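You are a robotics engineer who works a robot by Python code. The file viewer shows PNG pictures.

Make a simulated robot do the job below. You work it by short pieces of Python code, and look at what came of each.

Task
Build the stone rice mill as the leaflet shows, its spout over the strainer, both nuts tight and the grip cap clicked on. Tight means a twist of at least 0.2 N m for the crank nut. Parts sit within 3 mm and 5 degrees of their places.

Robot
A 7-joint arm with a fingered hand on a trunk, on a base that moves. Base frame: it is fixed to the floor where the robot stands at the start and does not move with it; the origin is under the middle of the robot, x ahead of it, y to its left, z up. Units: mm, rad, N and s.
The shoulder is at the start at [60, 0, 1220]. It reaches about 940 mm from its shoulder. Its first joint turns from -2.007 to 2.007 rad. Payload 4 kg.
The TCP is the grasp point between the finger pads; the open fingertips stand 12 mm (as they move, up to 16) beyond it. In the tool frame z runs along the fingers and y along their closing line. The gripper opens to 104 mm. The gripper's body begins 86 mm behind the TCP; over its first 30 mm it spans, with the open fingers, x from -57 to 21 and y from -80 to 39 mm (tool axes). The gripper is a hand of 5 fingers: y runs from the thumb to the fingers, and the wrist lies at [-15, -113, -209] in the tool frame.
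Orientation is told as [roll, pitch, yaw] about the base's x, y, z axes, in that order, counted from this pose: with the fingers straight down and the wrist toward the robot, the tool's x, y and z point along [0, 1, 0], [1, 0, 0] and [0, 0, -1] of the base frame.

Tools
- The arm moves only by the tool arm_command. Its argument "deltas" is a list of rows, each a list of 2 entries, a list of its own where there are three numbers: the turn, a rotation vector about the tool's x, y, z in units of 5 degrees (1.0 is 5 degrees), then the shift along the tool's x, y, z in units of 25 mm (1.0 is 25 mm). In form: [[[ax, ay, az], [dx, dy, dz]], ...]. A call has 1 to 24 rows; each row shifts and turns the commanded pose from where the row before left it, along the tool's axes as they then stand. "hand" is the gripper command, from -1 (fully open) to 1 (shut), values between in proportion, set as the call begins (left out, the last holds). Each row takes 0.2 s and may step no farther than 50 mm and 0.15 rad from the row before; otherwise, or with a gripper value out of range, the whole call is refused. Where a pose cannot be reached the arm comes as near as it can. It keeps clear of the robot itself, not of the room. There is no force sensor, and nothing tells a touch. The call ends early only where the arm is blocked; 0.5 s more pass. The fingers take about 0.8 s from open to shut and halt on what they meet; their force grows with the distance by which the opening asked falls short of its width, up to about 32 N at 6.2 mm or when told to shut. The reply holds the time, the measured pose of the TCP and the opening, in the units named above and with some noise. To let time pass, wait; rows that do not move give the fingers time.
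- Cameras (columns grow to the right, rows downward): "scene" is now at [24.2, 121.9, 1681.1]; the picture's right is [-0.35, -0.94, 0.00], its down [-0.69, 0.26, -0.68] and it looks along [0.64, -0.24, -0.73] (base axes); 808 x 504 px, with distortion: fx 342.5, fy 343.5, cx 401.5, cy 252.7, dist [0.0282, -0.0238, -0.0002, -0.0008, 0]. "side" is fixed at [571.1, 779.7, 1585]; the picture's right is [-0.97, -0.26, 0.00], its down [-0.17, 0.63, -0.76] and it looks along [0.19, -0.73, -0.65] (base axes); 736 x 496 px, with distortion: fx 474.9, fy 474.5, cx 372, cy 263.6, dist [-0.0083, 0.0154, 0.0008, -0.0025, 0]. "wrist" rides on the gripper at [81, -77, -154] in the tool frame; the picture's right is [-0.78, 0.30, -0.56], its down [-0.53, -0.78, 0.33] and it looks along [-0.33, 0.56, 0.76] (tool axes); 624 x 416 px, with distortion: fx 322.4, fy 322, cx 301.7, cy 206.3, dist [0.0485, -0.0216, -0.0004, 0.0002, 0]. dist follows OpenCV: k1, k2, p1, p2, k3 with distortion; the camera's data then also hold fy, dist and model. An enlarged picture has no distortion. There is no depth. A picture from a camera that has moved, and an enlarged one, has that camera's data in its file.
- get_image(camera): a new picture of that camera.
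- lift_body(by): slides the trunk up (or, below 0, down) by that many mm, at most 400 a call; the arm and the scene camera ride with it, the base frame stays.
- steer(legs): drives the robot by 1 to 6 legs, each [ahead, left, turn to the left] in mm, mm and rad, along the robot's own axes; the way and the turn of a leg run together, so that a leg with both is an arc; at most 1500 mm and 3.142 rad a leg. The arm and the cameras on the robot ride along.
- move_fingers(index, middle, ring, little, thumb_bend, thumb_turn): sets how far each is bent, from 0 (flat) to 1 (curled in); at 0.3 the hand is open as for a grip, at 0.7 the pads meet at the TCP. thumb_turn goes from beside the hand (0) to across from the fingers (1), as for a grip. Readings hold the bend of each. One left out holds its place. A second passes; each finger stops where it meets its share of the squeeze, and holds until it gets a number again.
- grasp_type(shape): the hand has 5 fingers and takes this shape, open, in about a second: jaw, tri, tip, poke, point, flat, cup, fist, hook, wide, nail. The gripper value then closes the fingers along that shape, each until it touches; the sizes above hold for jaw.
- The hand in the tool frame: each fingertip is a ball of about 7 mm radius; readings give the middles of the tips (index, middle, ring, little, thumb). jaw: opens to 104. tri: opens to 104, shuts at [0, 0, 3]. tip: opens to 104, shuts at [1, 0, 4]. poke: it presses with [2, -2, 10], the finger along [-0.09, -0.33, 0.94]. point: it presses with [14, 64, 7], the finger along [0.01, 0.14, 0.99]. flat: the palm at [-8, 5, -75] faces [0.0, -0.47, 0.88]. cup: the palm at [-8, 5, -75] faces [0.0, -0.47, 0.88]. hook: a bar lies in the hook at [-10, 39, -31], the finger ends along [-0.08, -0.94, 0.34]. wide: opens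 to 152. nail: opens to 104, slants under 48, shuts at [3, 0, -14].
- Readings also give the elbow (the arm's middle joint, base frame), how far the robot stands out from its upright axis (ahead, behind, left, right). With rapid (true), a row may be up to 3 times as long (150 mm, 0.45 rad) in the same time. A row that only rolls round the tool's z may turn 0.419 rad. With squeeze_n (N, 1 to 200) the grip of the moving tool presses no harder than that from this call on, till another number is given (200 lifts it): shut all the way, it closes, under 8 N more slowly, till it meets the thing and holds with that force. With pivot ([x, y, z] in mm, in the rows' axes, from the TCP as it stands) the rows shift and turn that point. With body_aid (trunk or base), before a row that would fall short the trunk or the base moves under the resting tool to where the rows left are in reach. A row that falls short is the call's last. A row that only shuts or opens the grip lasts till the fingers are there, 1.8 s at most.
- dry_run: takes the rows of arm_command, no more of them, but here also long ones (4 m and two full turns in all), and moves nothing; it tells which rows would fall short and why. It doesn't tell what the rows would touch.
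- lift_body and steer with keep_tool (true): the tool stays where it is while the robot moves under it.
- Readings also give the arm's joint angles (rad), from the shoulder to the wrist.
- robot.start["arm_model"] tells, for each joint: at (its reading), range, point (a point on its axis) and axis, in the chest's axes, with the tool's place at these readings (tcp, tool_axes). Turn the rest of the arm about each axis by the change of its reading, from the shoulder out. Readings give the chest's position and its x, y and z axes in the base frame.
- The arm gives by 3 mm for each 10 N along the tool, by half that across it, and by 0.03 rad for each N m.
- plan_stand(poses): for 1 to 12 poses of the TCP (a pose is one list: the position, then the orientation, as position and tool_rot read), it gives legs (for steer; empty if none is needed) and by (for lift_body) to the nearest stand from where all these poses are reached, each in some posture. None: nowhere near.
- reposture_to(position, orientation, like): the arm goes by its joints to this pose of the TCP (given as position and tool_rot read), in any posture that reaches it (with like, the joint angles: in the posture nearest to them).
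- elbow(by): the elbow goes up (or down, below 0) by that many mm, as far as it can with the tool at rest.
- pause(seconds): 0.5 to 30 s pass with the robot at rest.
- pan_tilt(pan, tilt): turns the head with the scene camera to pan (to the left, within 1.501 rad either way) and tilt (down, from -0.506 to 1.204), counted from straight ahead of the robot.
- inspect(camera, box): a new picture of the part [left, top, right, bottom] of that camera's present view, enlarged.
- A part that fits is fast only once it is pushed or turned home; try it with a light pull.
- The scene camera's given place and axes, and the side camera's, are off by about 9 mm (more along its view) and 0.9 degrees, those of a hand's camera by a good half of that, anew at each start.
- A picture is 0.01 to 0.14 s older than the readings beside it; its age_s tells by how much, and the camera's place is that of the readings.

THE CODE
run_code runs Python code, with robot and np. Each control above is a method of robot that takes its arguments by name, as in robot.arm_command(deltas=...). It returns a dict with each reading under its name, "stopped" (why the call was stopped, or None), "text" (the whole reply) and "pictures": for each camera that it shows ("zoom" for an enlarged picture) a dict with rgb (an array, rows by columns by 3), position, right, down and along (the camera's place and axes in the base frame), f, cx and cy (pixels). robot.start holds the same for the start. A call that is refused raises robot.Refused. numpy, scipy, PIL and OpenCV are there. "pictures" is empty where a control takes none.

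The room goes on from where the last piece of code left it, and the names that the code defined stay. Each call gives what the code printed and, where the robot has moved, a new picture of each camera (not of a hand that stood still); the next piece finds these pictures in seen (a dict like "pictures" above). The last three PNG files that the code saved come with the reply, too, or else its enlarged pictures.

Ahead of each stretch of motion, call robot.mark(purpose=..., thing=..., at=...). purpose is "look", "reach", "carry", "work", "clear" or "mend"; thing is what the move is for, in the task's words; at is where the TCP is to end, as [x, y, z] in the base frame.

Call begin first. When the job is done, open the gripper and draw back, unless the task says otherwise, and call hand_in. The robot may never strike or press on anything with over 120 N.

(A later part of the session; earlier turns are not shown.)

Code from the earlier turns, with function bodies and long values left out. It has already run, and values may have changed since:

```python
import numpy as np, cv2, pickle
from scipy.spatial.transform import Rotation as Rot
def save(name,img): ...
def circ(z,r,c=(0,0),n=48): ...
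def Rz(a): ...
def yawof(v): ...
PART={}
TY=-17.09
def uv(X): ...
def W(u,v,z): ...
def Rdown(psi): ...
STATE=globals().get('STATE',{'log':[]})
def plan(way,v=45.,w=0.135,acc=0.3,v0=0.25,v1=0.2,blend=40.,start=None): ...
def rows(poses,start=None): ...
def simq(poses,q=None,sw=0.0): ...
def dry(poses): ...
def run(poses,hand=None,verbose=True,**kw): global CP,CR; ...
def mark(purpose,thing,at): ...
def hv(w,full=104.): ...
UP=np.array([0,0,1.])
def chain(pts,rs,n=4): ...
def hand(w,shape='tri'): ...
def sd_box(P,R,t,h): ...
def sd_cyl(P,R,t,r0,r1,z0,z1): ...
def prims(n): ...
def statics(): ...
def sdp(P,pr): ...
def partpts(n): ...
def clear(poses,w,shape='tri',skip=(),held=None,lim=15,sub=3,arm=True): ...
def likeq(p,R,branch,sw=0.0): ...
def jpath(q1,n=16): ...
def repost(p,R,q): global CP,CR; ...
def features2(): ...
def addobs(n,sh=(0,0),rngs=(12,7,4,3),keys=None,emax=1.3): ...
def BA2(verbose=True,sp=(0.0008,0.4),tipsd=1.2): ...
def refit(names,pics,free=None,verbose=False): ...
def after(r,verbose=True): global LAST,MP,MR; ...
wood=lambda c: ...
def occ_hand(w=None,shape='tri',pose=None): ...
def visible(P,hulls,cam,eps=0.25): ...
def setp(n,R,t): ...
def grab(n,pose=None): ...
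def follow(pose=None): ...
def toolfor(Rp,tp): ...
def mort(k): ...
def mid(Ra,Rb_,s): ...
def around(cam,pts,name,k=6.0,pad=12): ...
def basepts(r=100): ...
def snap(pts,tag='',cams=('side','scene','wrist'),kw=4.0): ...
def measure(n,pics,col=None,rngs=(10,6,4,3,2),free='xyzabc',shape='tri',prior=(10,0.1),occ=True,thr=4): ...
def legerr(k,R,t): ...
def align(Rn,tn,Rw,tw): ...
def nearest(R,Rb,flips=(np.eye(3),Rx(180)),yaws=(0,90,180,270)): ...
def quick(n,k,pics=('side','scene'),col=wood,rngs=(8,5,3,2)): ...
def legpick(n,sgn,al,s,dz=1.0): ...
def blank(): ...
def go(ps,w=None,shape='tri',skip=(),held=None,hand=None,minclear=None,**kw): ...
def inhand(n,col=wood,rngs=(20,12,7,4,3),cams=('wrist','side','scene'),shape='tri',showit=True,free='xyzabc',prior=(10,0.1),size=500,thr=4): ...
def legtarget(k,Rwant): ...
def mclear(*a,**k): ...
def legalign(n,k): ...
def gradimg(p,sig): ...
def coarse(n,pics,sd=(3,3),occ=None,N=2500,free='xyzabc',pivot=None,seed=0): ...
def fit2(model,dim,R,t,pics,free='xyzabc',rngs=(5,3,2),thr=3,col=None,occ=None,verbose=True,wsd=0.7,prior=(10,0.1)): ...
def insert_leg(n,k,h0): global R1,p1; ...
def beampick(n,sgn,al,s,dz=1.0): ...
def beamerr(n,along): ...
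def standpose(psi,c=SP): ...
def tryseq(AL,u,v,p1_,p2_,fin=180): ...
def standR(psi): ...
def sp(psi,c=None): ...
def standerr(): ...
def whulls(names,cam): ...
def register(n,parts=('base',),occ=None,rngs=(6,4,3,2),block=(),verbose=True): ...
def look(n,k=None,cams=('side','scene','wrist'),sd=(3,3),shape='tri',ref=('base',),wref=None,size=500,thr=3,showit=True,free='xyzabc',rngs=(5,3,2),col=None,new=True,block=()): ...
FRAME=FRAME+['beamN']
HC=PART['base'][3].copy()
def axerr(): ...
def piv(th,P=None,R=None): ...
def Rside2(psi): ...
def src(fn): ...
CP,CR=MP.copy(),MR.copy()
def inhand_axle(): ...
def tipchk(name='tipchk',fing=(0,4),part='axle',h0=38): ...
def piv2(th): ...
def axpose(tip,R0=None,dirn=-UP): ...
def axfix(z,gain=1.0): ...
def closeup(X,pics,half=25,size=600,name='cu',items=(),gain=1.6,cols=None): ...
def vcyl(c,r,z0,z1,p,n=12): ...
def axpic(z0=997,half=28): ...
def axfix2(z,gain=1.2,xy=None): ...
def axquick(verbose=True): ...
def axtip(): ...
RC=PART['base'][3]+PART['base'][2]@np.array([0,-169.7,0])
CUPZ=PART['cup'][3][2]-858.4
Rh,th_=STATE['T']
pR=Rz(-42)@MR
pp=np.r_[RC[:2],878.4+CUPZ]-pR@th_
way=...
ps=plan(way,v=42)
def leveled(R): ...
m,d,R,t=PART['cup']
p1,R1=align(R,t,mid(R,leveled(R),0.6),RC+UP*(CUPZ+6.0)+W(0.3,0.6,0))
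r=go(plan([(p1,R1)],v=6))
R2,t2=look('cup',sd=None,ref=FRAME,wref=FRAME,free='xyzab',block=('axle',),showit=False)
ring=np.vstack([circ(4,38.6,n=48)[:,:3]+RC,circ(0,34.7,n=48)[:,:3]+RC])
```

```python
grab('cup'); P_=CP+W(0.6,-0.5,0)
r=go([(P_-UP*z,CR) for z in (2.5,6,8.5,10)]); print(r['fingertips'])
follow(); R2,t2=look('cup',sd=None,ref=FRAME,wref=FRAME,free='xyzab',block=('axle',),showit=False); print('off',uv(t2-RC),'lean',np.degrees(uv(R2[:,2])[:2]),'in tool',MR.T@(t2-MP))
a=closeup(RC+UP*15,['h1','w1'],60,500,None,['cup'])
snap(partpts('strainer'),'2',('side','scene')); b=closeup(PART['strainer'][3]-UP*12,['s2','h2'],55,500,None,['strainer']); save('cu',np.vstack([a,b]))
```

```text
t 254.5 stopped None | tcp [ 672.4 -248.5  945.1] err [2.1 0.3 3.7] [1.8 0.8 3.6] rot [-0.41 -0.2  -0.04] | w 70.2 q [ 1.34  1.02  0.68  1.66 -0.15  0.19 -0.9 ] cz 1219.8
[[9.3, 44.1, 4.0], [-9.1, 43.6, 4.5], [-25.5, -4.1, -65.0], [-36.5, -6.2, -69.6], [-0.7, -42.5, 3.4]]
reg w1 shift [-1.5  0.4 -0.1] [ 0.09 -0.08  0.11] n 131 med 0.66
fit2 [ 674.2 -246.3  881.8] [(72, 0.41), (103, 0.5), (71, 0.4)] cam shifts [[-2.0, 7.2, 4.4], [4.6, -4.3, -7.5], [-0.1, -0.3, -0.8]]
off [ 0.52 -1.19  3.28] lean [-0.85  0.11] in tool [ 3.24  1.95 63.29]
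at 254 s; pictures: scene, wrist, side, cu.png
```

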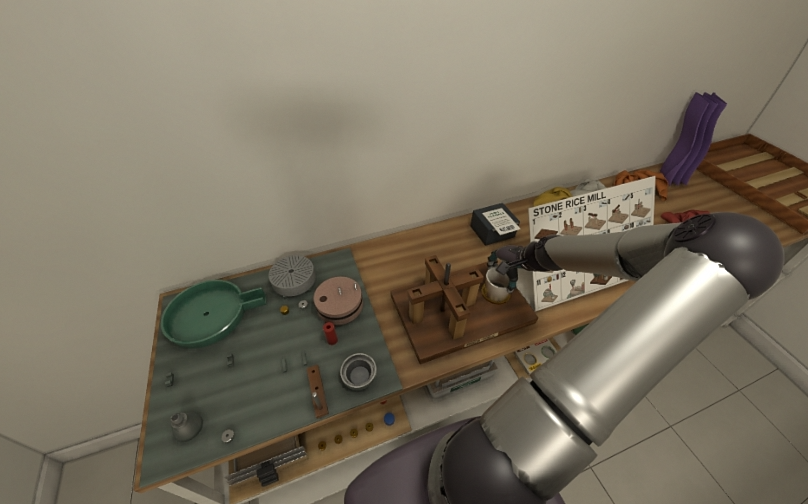

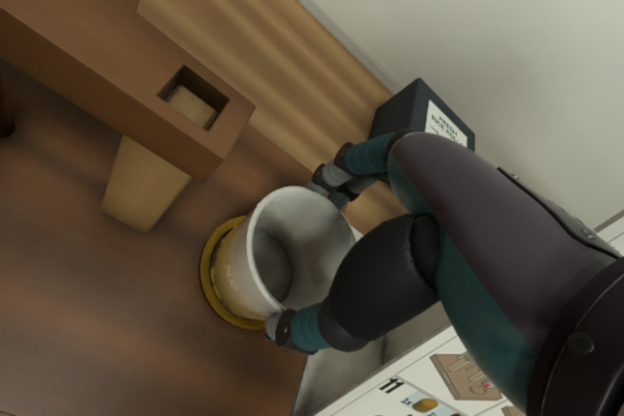

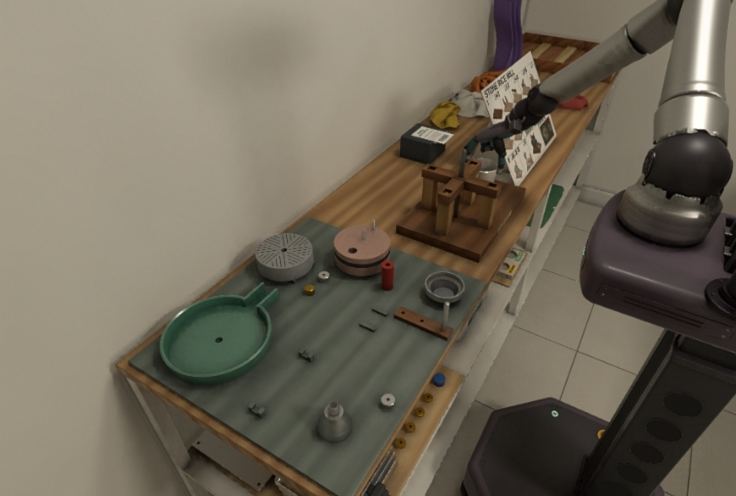

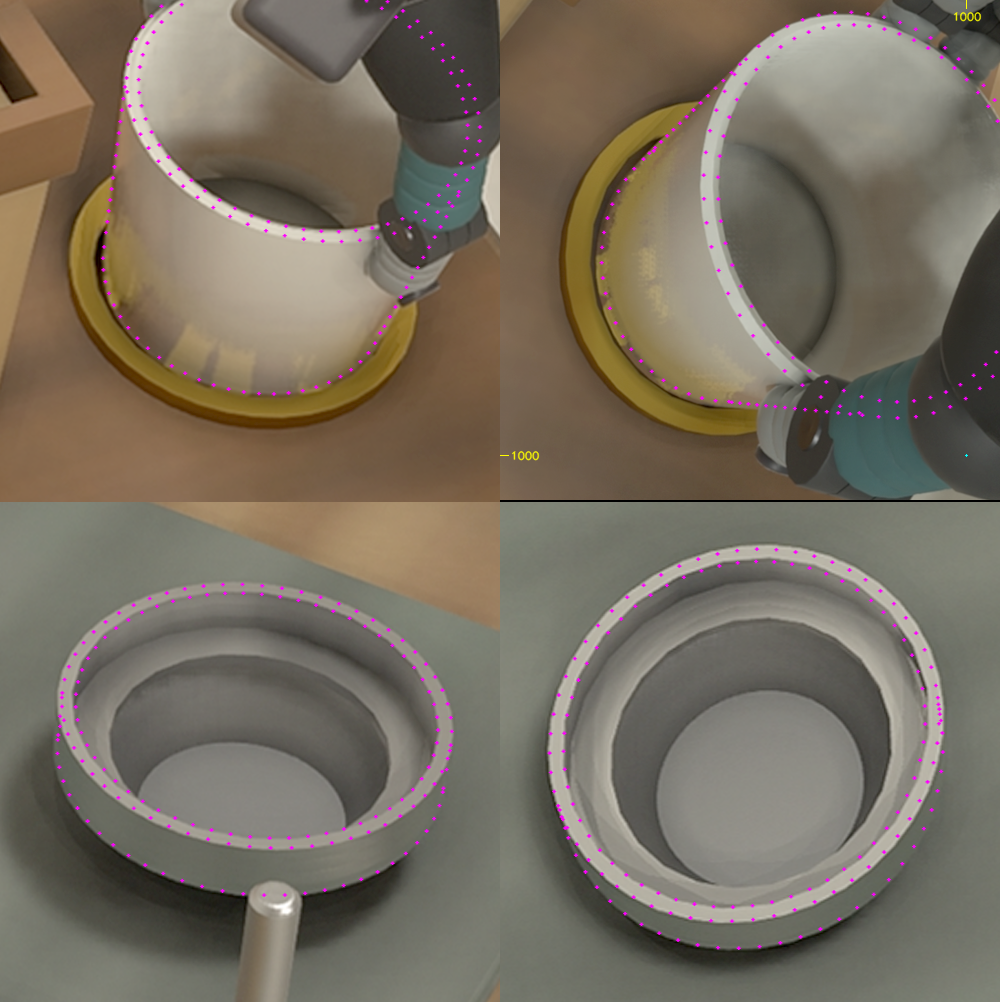

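```python
STATE['held']=None; setp('cup',np.eye(3),RC+UP*CUPZ)
ts=PART['strainer'][3]; sR=Rdown(0); sp_=np.r_[ts[:2],ts[2]-3.0]
P_=CP+UP*4
way=[(P_+UP*105,CR,40),(W(600,-190,1085),CR,60),(W(585,120,1060),sR,100),(sp_+UP*70,sR,40),(sp_+UP*28,sR)]
ps=plan(way,start=(P_,CR)); print(len(ps)); clear(ps+[(sp_,sR)],102,'tri',lim=25)
tx=dry([(P_,CR)]+ps[1::2]+[(sp_,sR)]); print(tx[:60]); assert tx.startswith('every')
mark('clear','cup',way[0][0]); r=run([(P_,CR)],hand=-1.0,squeeze_n=200); print(r['fingertips'])
mark('reach','strainer',sp_); r=go(ps)
R2,t2=look('strainer',sd=None,ref=None,free='xyz'); print(MR.T@(t2-MP))
R2,t2=look('cup',cams=('side','scene'),sd=None,ref=FRAME,free='xyzab',block=('axle',),showit=False); print('off',uv(t2-RC),'lean',np.degrees(uv(R2[:,2])[:2]))
closeup(RC+UP*30,['s1','h1'],70,600,'cu',['cup']);
```

```text
17
clear: strainer/index 5.0@17, strainer/thumb 5.1@17, axle/index 9.1@7, axle/middle 9.4@7, strainer/middle 9.7@17, cup/index 11.2@0, cup/middle 11.7@0, cup/thumb 16.9@0, strainer/ring 17.0@17, leaflet/palm 17.9@0, mat/middle 18.2@17, mat/thumb 18.8@17, mat/index 19.2@17, leaflet/little 21.9@1, strainer/little 23.0@17, table/middle 25.0@17 of 18
every row is in reach
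fingertips at the last pose, as now be
t 255.3 stopped None | tcp [ 672.8 -247.4  945.4] err [2.5 1.5 0. ] [ 2.2  1.6 -2.8] rot [-0.2  -0.23 -0.11] | w 91.1 q [ 1.34  1.02  0.68  1.66 -0.15  0.2  -0.9 ] cz 1219.6
[[8.9, 55.5, 3.4], [-8.7, 55.0, 4.0], [-25.3, -5.4, -63.9], [-36.9, -6.7, -69.1], [0.4, -54.1, 1.2]]
t 260.3 stopped None | tcp [583.7 188.8 915.9] err [ 2.2 -2.8  0.3] [ 2.8 -1.1  0.6] rot [-0.19  0.09  0.21] | w 97.1 q [ 0.29  0.92  0.64  2.39  0.62 -0.89 -0.63] cz 1220.0
fit2 [581.6 191.6 890.7] [(149, 0.28), (19, 0.19), (111, 0.33)] cam shifts [[2.7, -8.0, -7.6], [0.7, -0.1, -1.4], [1.5, 0.3, -1.6]]
[ 2.9  -2.02 25.18]
fit2 [ 673.8 -246.5  880.8] [(99, 0.27), (37, 0.31)] cam shifts [[0.7, -2.3, -1.4], [-0.2, 0.2, 0.2]]
off [ 0.14 -1.33  2.27] lean [-0.26  0.16]
at 271 s; pictures: scene, wrist, side, c555817.png, cu.png
```

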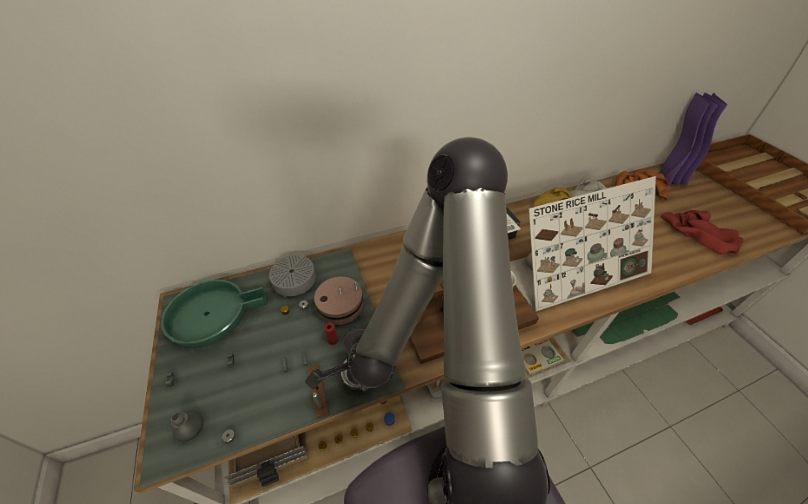

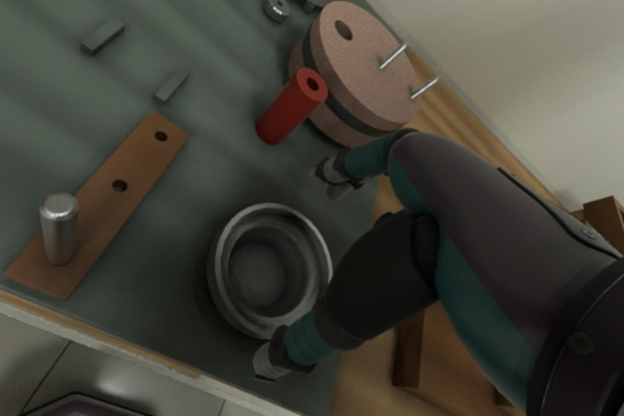

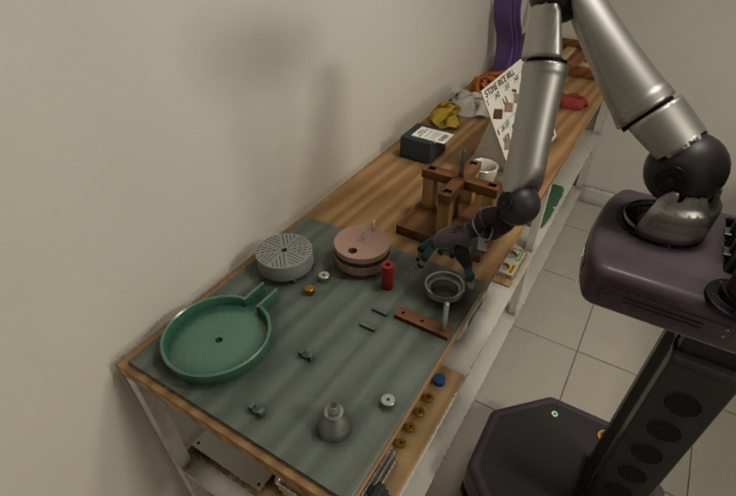

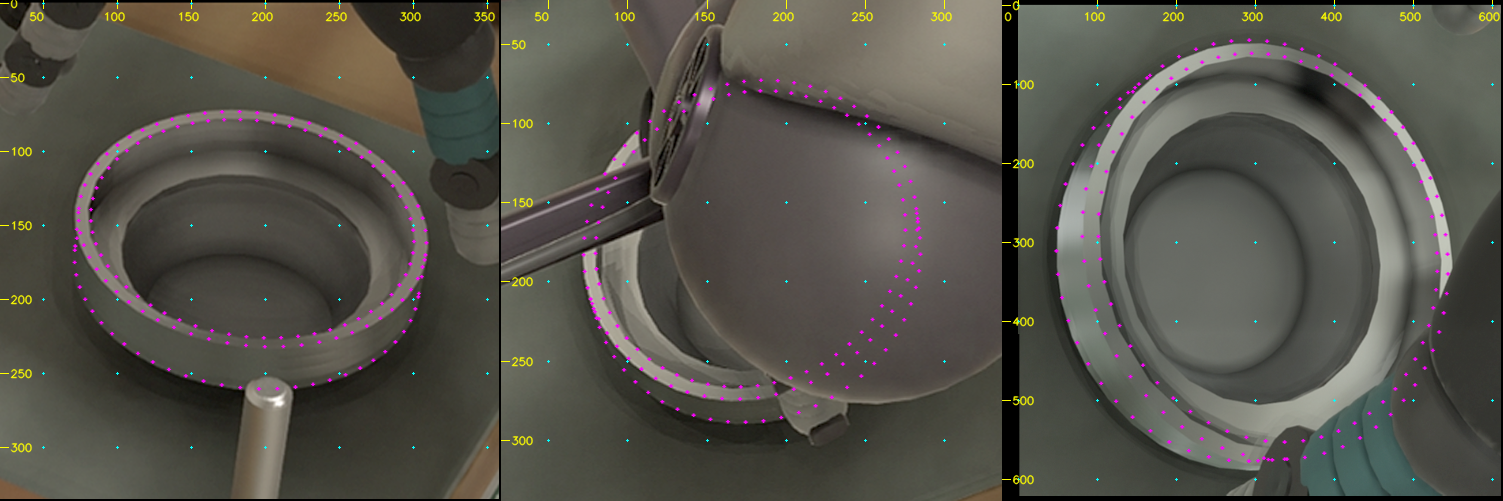

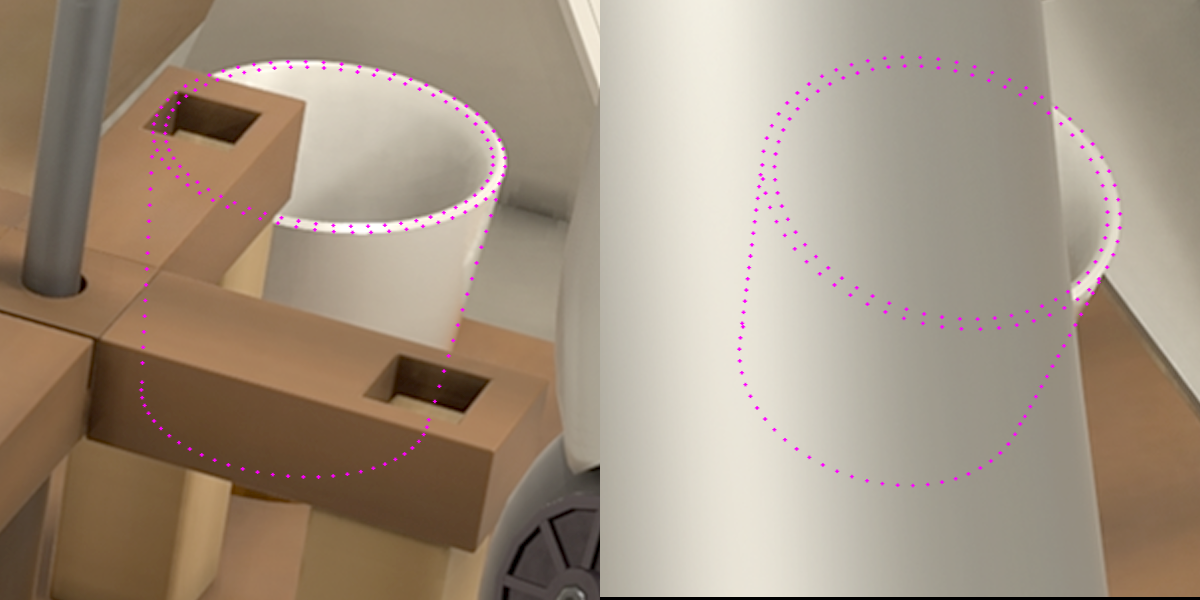

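```python
setp('cup',np.eye(3),np.r_[PART['cup'][3][:2],878.5+CUPZ+0.3])
ts=PART['strainer'][3]; want=np.r_[ts[:2],ts[2]-3.0]
r=go(plan([(CP+(want-MP),CR)],v=16)); print(r['fingertips'])
r=run([(CP,CR)],hand=1.0,squeeze_n=13); print(r['fingertips'])
R2,t2=look('strainer',sd=None,ref=None,free='xyzab'); print(MR.T@(t2-MP),MR.T@R2[:,2])
```

```text
t 274.3 stopped None | tcp [581.6 193.5 885.3] err [ 2.2 -0.8 -2.1] [ 0.8  0.3 -2.6] rot [-0.16  0.01  0.23] | w 97.1 q [ 0.26  1.04  0.59  2.35  0.55 -0.97 -0.59] cz 1220.0
[[8.6, 59.3, 3.3], [-9.4, 58.8, 4.9], [-25.2, -6.4, -56.7], [-35.8, -7.9, -62.4], [0.0, -60.1, 0.9]]
t 276.6 stopped None | tcp [581.5 193.5 885.3] err [ 2.1 -0.8 -2. ] [ 0.8  0.3 -2.7] rot [-0.15  0.01  0.24] | w 78.1 q [ 0.26  1.04  0.59  2.35  0.55 -0.97 -0.59] cz 1220.0
[[9.5, 45.9, 3.9], [-9.4, 47.1, 3.8], [-25.2, -7.0, -57.7], [-35.2, -7.9, -64.6], [0.2, -44.9, 3.3]]
fit2 [581.8 192.  890.8] [(92, 0.19), (7, 0.11), (80, 0.3)] cam shifts [[2.5, -6.9, -6.7], [-0.6, 0.1, 1.2], [0.4, -0.4, -0.5]]
[-1.55  0.34 -5.44] [-0.  0. -1.]
at 277 s; pictures: scene, wrist, side, c556419.png
```

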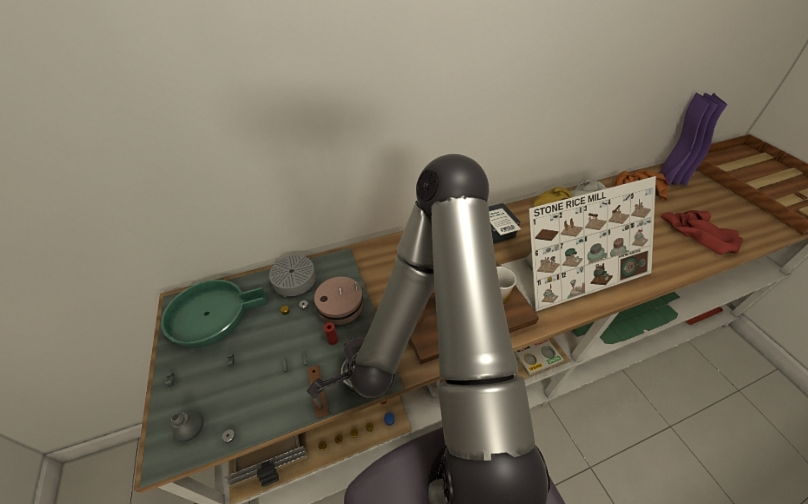

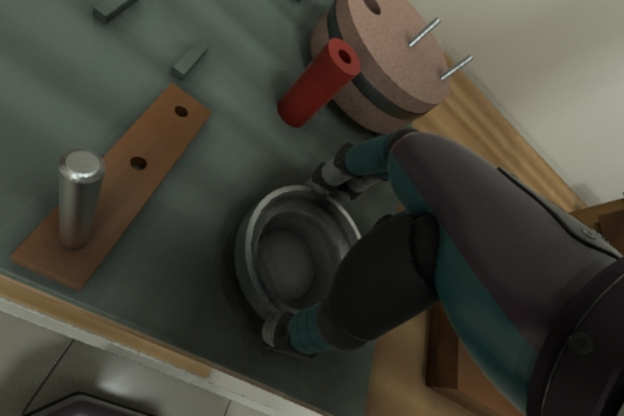

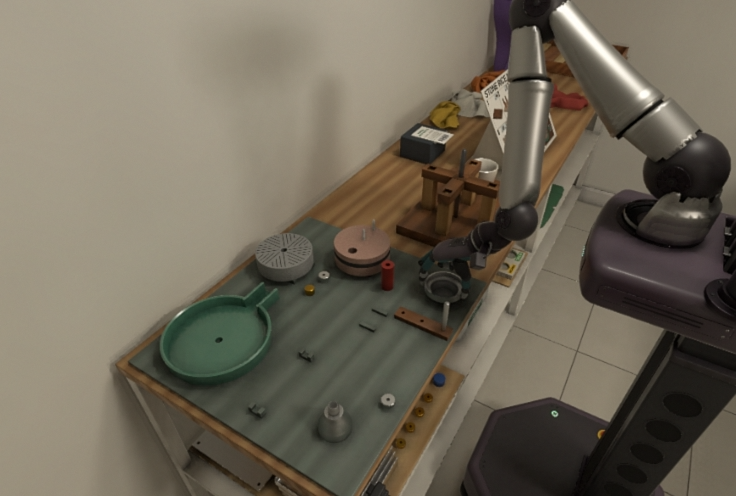

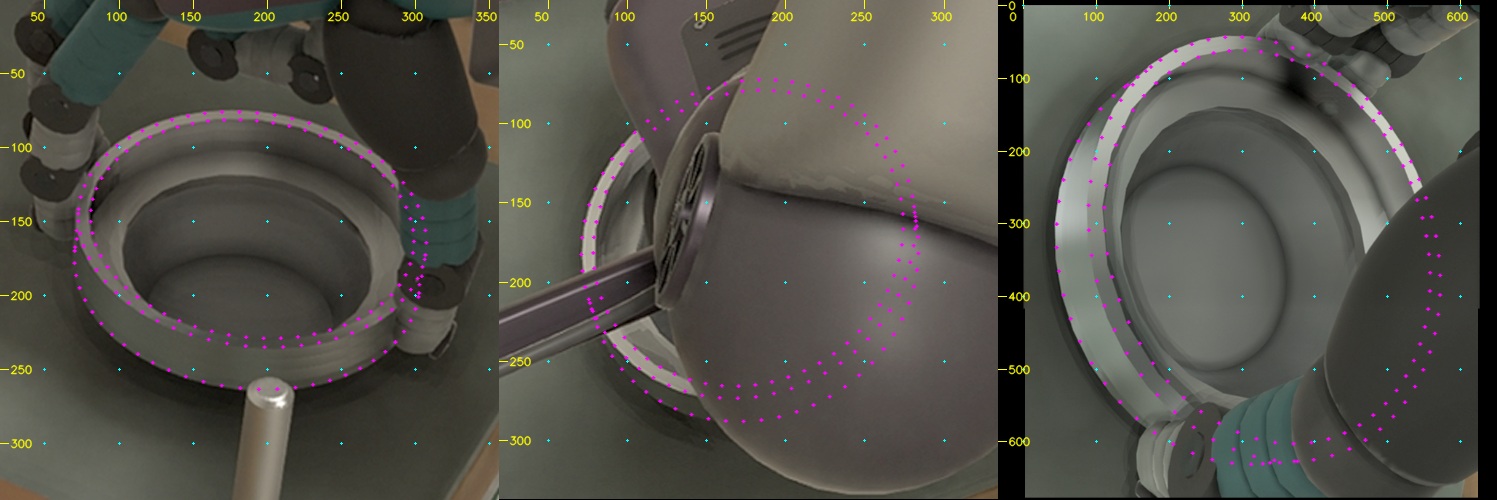

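```python
grab('strainer'); Rh,th_=STATE['T']; CT=np.r_[PART['cup'][3][:2],PART['cup'][3][2]+PART['cup'][1]['h']]; print(uv(CT))
pR=CR.copy(); pp=CT+UP*14.1-pR@th_
way=[(CP+UP*130+W(-5,-10,0),CR,80),(W(572,10,1075),CR,100),(W(580,-215,1080),pR,60),(pp+UP*70,pR,30),(pp+UP*27-W(2,1,-2.5),pR)]
ps=plan(way,v=42); print(len(ps)); clear(ps,78,'tri',held=('strainer',(MP,MR)),lim=30)
if mclear(ps[2:-2],78,'tri',held=('strainer',(MP,MR)),lim=30)>14:
    mark('carry','strainer',pp); r=go(ps); print(r['fingertips'])
    follow(); R2,t2=look('strainer',sd=(2,2),ref=FRAME,wref=FRAME,free='xyzab',block=('axle',)); print('off',uv(t2-CT),'lean',np.degrees(uv(R2[:,2])[:2]),'in tool',MR.T@(t2-MP))
    closeup(CT+UP*15,['s1','h1','w1'],60,520,'cu',['cup']);
```

```text
[ 673.84 -246.47  948.34]
18
clear: cup/HELD 13.3@17, mat/HELD 21.1@0, leaflet/palm 21.5@17, leaflet/little 24.1@17, cup/middle 26.6@17, cup/index 27.6@17, table/HELD 27.9@0, cup/thumb 28.0@17 of 18
t 281.8 stopped None | tcp [ 673.4 -246.   983.2] err [ 1.9 -0.  -3.3] [ 1.1  0.2 -2.1] rot [ 0.03 -0.18  0.11] | w 77.4 q [ 1.39  0.95  0.75  1.67 -0.2   0.28 -0.82] cz 1220.0
[[9.5, 45.9, 3.9], [-8.8, 46.5, 4.2], [-25.5, -4.1, -65.0], [-36.9, -5.7, -70.0], [-0.8, -45.4, 2.9]]
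reg w1 shift [ 0.3  0.1 -0.8] [ 0.07 -0.04  0.12] n 191 med 0.71
coarse [-0.4  0.7  1.2] [-1.5 -0.   0. ] score 1.742
fit2 [ 673.8 -247.1  989.6] [(96, 0.17), (86, 0.24), (79, 0.32)] cam shifts [[2.0, -7.1, -3.7], [2.1, -2.1, -3.4], [0.6, -0.3, -0.3]]
off [ 0.   -0.6  41.26] lean [-0.29  1.37] in tool [-1.1   0.45 -6.44]
at 282 s; pictures: scene, wrist, side, c556909.png, cu.png
```

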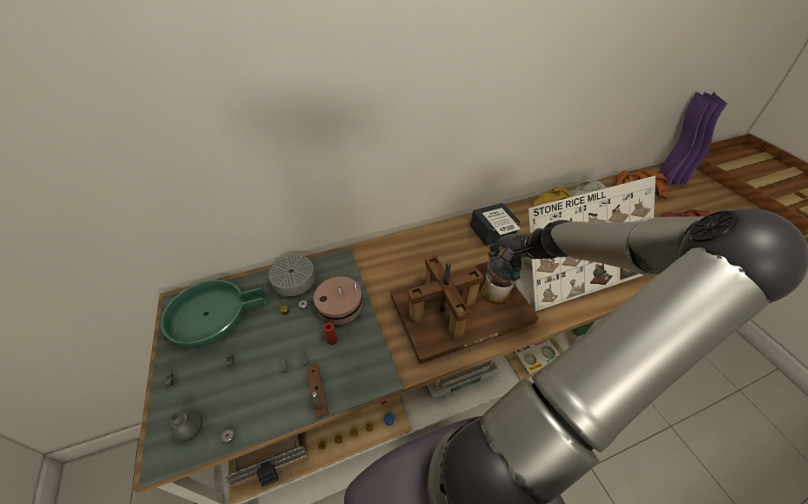

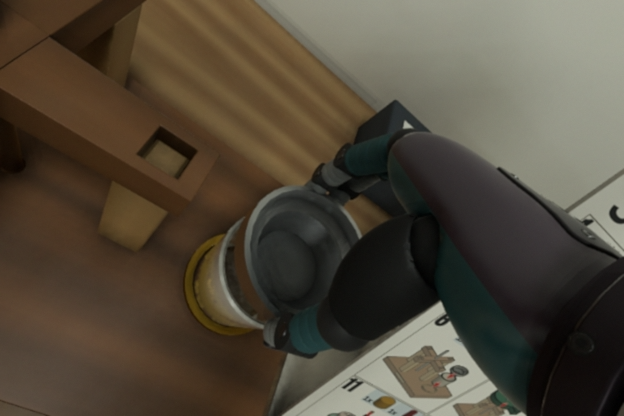

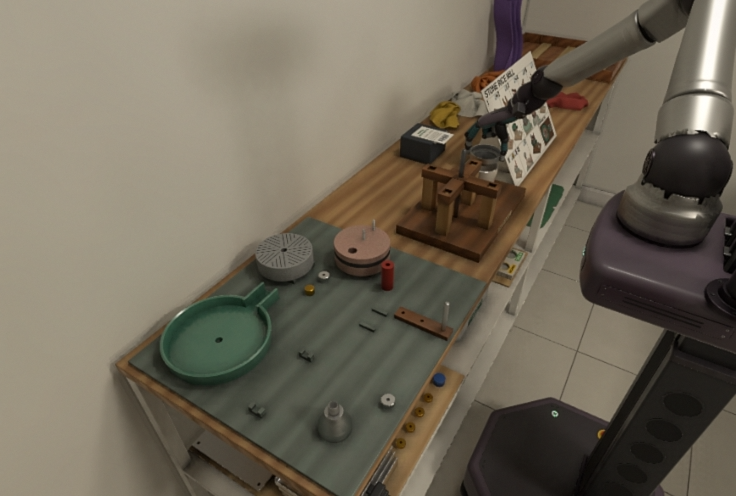

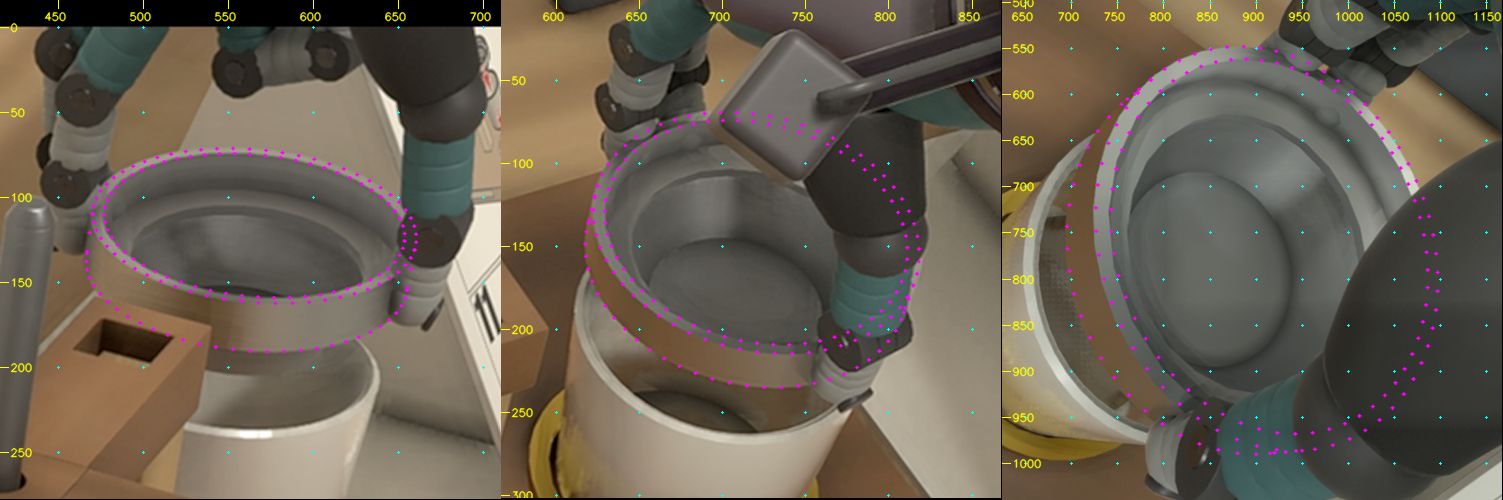

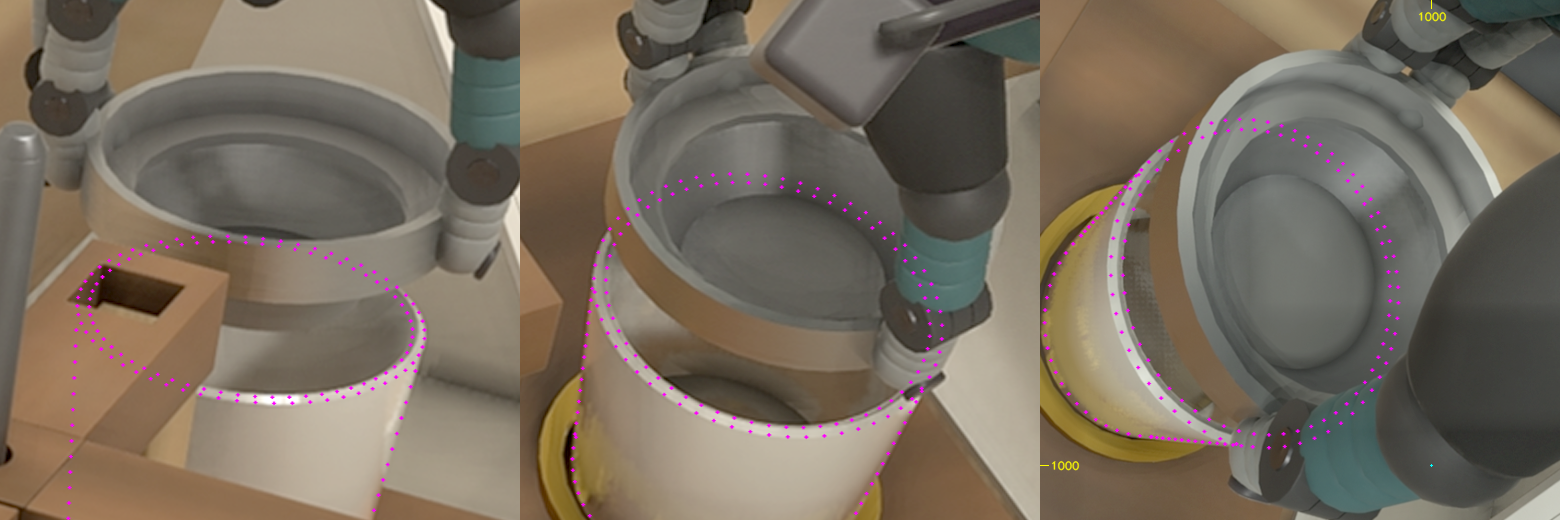

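```python
grab('strainer'); m,d,R,t=PART['strainer']
p1,R1=align(R,t,mid(R,leveled(R),0.8),CT+UP*(14.1-1.0)+W(0,0.4,0))
r=go(plan([(p1+UP*14,R1,8),(p1,R1)],v=9)); print(r['fingertips'])
follow(); R2,t2=look('strainer',sd=None,ref=FRAME,wref=FRAME,free='xyzab',block=('axle',),showit=False); print('off',uv(t2-CT),'lean',np.degrees(uv(R2[:,2])[:2]),'in tool',MR.T@(t2-MP))
closeup(CT,['s1','h1','w1'],60,520,'cu',[]);
```

```text
t 283.5 stopped None | tcp [ 673.2 -244.7  956.5] err [ 1.7  0.1 -1.9] [ 1.2  1.1 -0.6] rot [-0.43 -0.03  0.1 ] | w 77.4 q [ 1.37  1.02  0.73  1.66 -0.21  0.25 -0.83] cz 1220.0
[[9.5, 45.9, 3.9], [-8.8, 46.5, 4.2], [-25.5, -4.1, -65.0], [-36.9, -5.7, -70.0], [-0.8, -45.4, 2.9]]
reg w1 shift [-0.4 -0.3 -1.4] [ 0.11 -0.06  0.1 ] n 159 med 0.8
fit2 [ 673.6 -245.   963. ] [(77, 0.15), (84, 0.24), (81, 0.33)] cam shifts [[0.9, -3.4, -1.8], [3.0, -2.9, -4.8], [0.5, -0.3, -0.3]]
off [-0.24  1.48 14.63] lean [-0.2   0.05] in tool [-0.2   0.35 -6.51]
at 283 s; pictures: scene, wrist, side, cu.png
```

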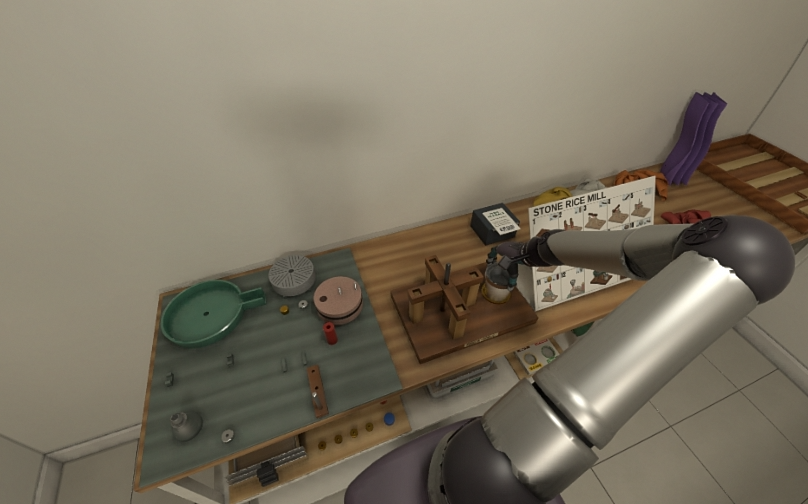

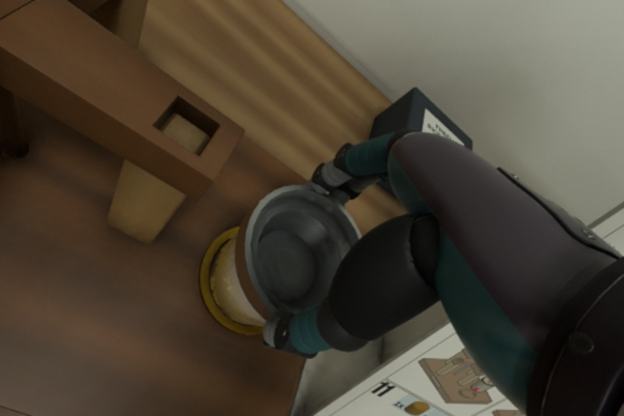

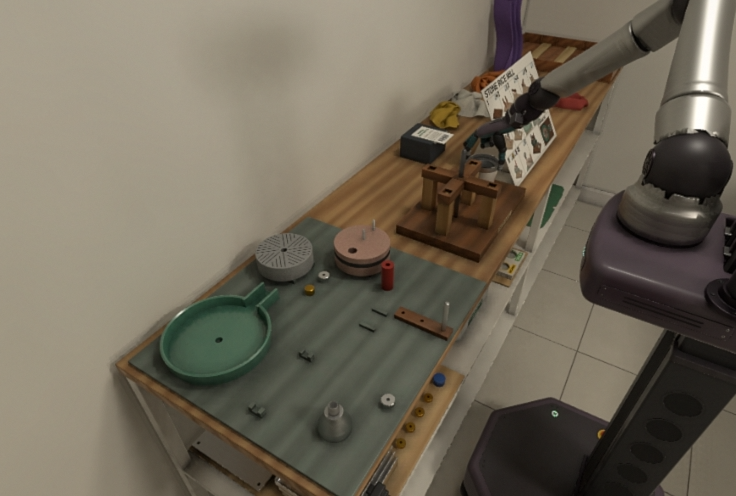

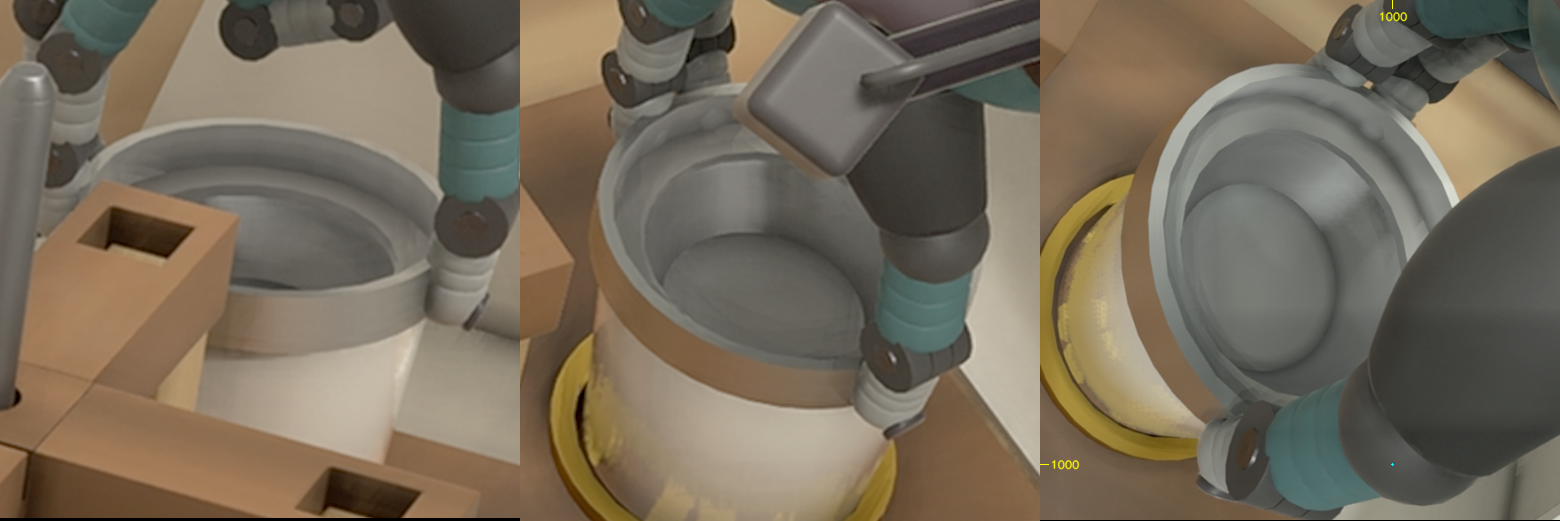

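```python
snap(partpts('basin'),'2',('side','scene'))
m,d,Rb_,tb=PART['basin']
d2,R2,t2=fit2(m,d,Rb_,tb,['s2','h2'],'xyc'); print(uv(t2),yawof(uv(R2[:,0])))
fl=[circ(8.7,r,n=60)[:,:3]+t2 for r in(94,)]
a=closeup(t2+UP*15+W(0,-25,0),['s2','h2'],150,800,'cu',fl+['basin'],gain=1.7)
```

```text
fit2 [902.8 547.4 858. ] [(330, 0.18), (333, 0.15)] cam shifts [[0.9, -1.0, -1.2], [1.5, 1.1, -1.4]]
[902.82 547.36 858.01] -89.73024517068743
at 283 s; pictures: cu.png
```

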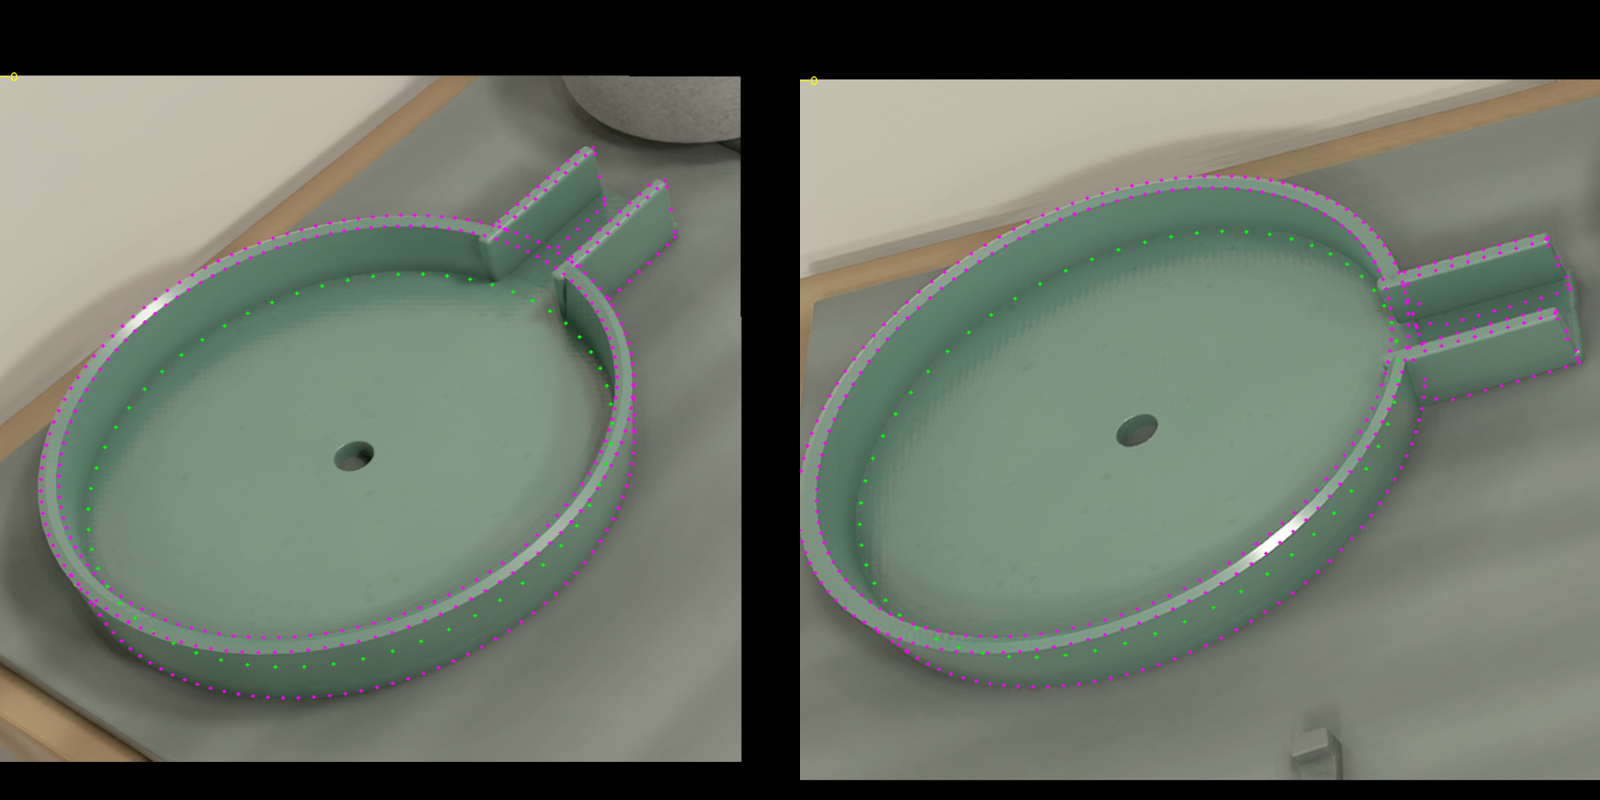

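```python
setp('basin',R2,t2)
def Rlean(psi,be):
    e=Rz(TY+psi)@[1,0,0]; b=np.radians(be); z=np.sin(b)*e-np.cos(b)*UP; y=np.cos(b)*e+np.sin(b)*UP; return np.c_[np.cross(y,z),y,z]
def basingrip(c,psi,be=41,h=19.5,sh=3.5):
    e=Rz(TY+psi)@[1,0,0]; R=Rlean(psi-2,be); M=np.r_[c[:2],c[2]+h]-e*99.8
    return M+R@np.array([0,sh,-3.3]),R
tb=np.r_[PART['basin'][3][:2],858.4]; TB=np.r_[HC[:2],997.3]
sv=PART['strainer']; setp('strainer',np.eye(3),CT+UP*14.1)
for psi in (10,16,22,28):
    bp,bR=basingrip(tb,psi); pp,_=basingrip(TB,psi)
    print(psi,uv(bp)); clear([(bp+UP*60,bR),(bp,bR)],22,'tri',skip=('basin',),lim=25); clear([(pp+UP*80,bR),(pp,bR)],6,'tri',skip=('basin',),lim=25)
    P_=CP.copy(); way=[(P_+UP*90,CR,40),(W(580,-190,1120),CR,60),(W(600,150,1100),mid(CR,bR,.5),150),(bp+UP*110+W(-30,-60,0),bR,70),(bp+UP*30,bR)]
    ps=plan(way); car=plan([(bp+UP*240,bR,120),(pp+UP*100,bR,40),(pp,bR)],start=(bp,bR))
    print('  ',dry(ps[::-1][::2][::-1]+car[::-1][::2][::-1])[:150].replace('\n',' | '))
```

```text
10 [805.01 530.1  882.69]
clear: mat/thumb 2.5@1, funnel/camera 5.5@1, table/thumb 9.3@1 of 2
clear: beamN/thumb 8.0@1, beamN/index 21.2@1, leg_far/thumb 21.4@1, beamN/middle 21.9@1 of 2
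   would fall short: row 11, 12, 13 (row 11: joint 5 at its end (1 is at the shoulder); short by 104.0 mm and 0.0 rad; another posture of the arm reaches
16 [807.35 519.97 882.69]
clear: mat/thumb 2.5@1, funnel/camera 5.1@1, table/thumb 9.3@1 of 2
clear: beamN/thumb 12.2@1, beamN/index 21.2@1 of 2
   every row is in reach | fingertips at the last pose, as now bent (base frame): [[562.0, -261.0, 1047.0], [561.0, -279.0, 1047.0], [476.0, -290.0, 1066.0
22 [810.74 510.14 882.69]
clear: mat/thumb 2.5@1, table/thumb 9.3@1, funnel/camera 23.0@1 of 2
clear: beamN/thumb 20.0@1, beamN/index 22.8@1 of 2
   every row is in reach | fingertips at the last pose, as now bent (base frame): [[561.0, -268.0, 1047.0], [562.0, -286.0, 1047.0], [479.0, -306.0, 1066.0
28 [815.13 500.72 882.69]
clear: mat/thumb 2.5@1, table/thumb 9.3@1 of 2
clear: all > 25 of 2
   would fall short: row 12 (row 12: joint 1 at its end (1 is at the shoulder); short by 87.0 mm and 0.0 rad; another posture of the arm reaches the last
at 283 s; pictures: scene, wrist, side
```

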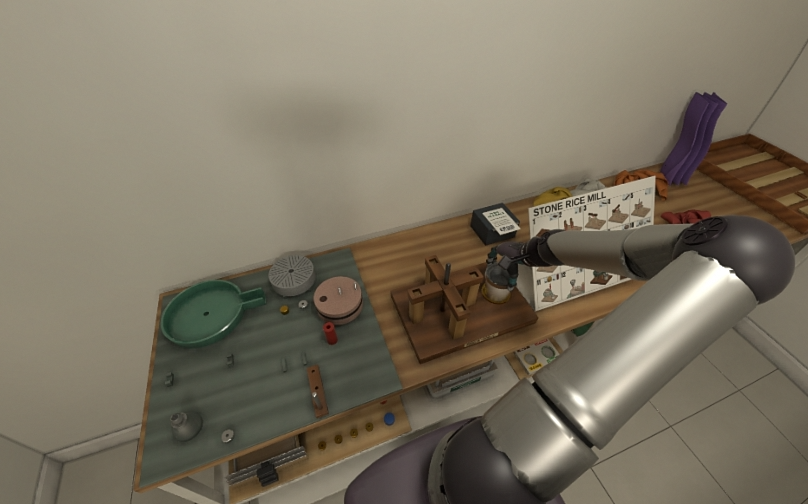

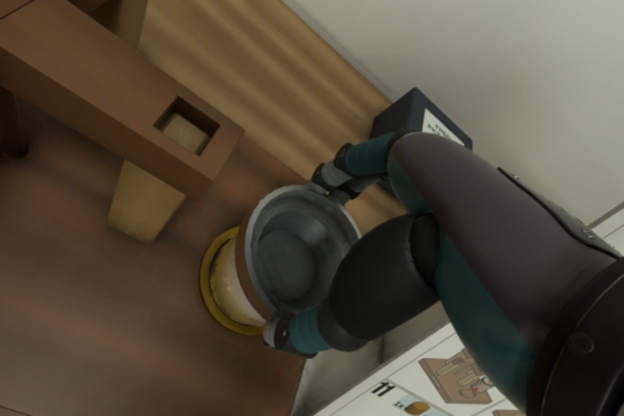

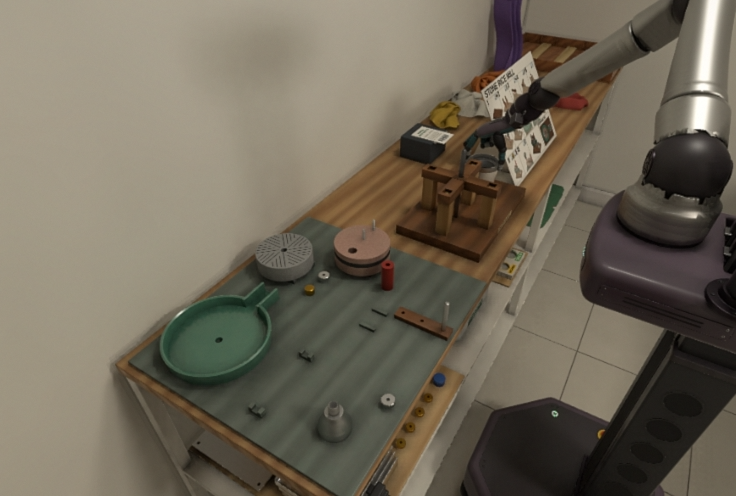

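```python
psi=22; bp,bR=basingrip(tb,psi); pp,_=basingrip(TB,psi)
def sub(ps,n):
    idx=np.unique(np.round(np.linspace(0,len(ps)-1,n+1)[1:]).astype(int)); return [ps[i] for i in idx]
P_=CP.copy()
for via,sv_ in ((W(610,150,1110),.5),(W(640,150,1110),.35),(W(640,150,1140),.2)):
    way=[(P_+UP*100,CR,40),(W(585,-190,1125),CR,60),(via,mid(CR,bR,sv_),150),(bp+UP*110+W(-30,-60,0),bR,70),(bp+UP*30,bR)]
    ps=plan(way); print(len(ps),dry(ps)[:100].replace('\n',' | ')); clear(ps,102,'tri',lim=25)
    for be in (41,52):
        R_=Rlean(psi-2,be)
        car=plan([(bp+UP*230,R_,120),((bp+pp)/2*[1,1,0]+W(40,0,1130),R_,200),(pp+UP*100,R_,40),(pp,R_)],start=(bp,bR))
        print('   ',be,dry(sub(ps,12)+sub(car,12))[:170].replace('\n',' | '))
```

```text
25 every row is in reach | fingertips at the last pose, as now bent (base frame): [[963.0, 261.0, 938.0],
clear: mat/thumb 6.2@24, strainer/middle 9.3@0, strainer/index 10.5@0, table/thumb 13.0@24, strainer/thumb 13.6@0, leaflet/palm 19.7@0, cup/middle 20.4@0, cup/index 21.8@0, leaflet/little 23.5@0, cup/thumb 24.1@0 of 25
    41 would fall short: row 22 (row 22: joint 1 at its end (1 is at the shoulder); short by 73.0 mm and 0.0 rad; another posture of the arm reaches the last pose; with body_aid
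    52 every row is in reach | fingertips at the last pose, as now bent (base frame): [[555.0, -267.0, 1054.0], [556.0, -285.0, 1054.0], [471.0, -306.0, 1056.0], [467.0, -318.0, 1
25 every row is in reach | fingertips at the last pose, as now bent (base frame): [[963.0, 260.0, 937.0],
clear: mat/thumb 6.2@24, strainer/middle 9.2@0, strainer/index 10.4@0, table/thumb 13.0@24, strainer/thumb 13.5@0, leaflet/palm 19.7@0, cup/middle 20.2@0, cup/index 21.6@0, leaflet/little 23.5@0, cup/thumb 24.0@0 of 25
    41 every row is in reach | fingertips at the last pose, as now bent (base frame): [[561.0, -267.0, 1047.0], [562.0, -285.0, 1047.0], [479.0, -306.0, 1065.0], [476.0, -318.0, 1
    52 every row is in reach | fingertips at the last pose, as now bent (base frame): [[555.0, -268.0, 1054.0], [556.0, -286.0, 1054.0], [471.0, -306.0, 1056.0], [467.0, -318.0, 1
25 every row is in reach | fingertips at the last pose, as now bent (base frame): [[963.0, 260.0, 938.0],
clear: mat/thumb 6.2@24, strainer/middle 9.4@0, strainer/index 10.5@0, table/thumb 13.0@24, strainer/thumb 13.6@0, leaflet/palm 19.7@0, cup/middle 20.4@0, cup/index 21.8@0, leaflet/little 23.5@0, cup/thumb 24.1@0 of 25
    41 every row is in reach | fingertips at the last pose, as now bent (base frame): [[561.0, -267.0, 1047.0], [562.0, -285.0, 1047.0], [479.0, -305.0, 1066.0], [475.0, -317.0, 1
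    52 every row is in reach | fingertips at the last pose, as now bent (base frame): [[555.0, -267.0, 1054.0], [556.0, -285.0, 1054.0], [471.0, -306.0, 1056.0], [467.0, -318.0, 1
at 283 s; pictures: scene, wrist, side
```

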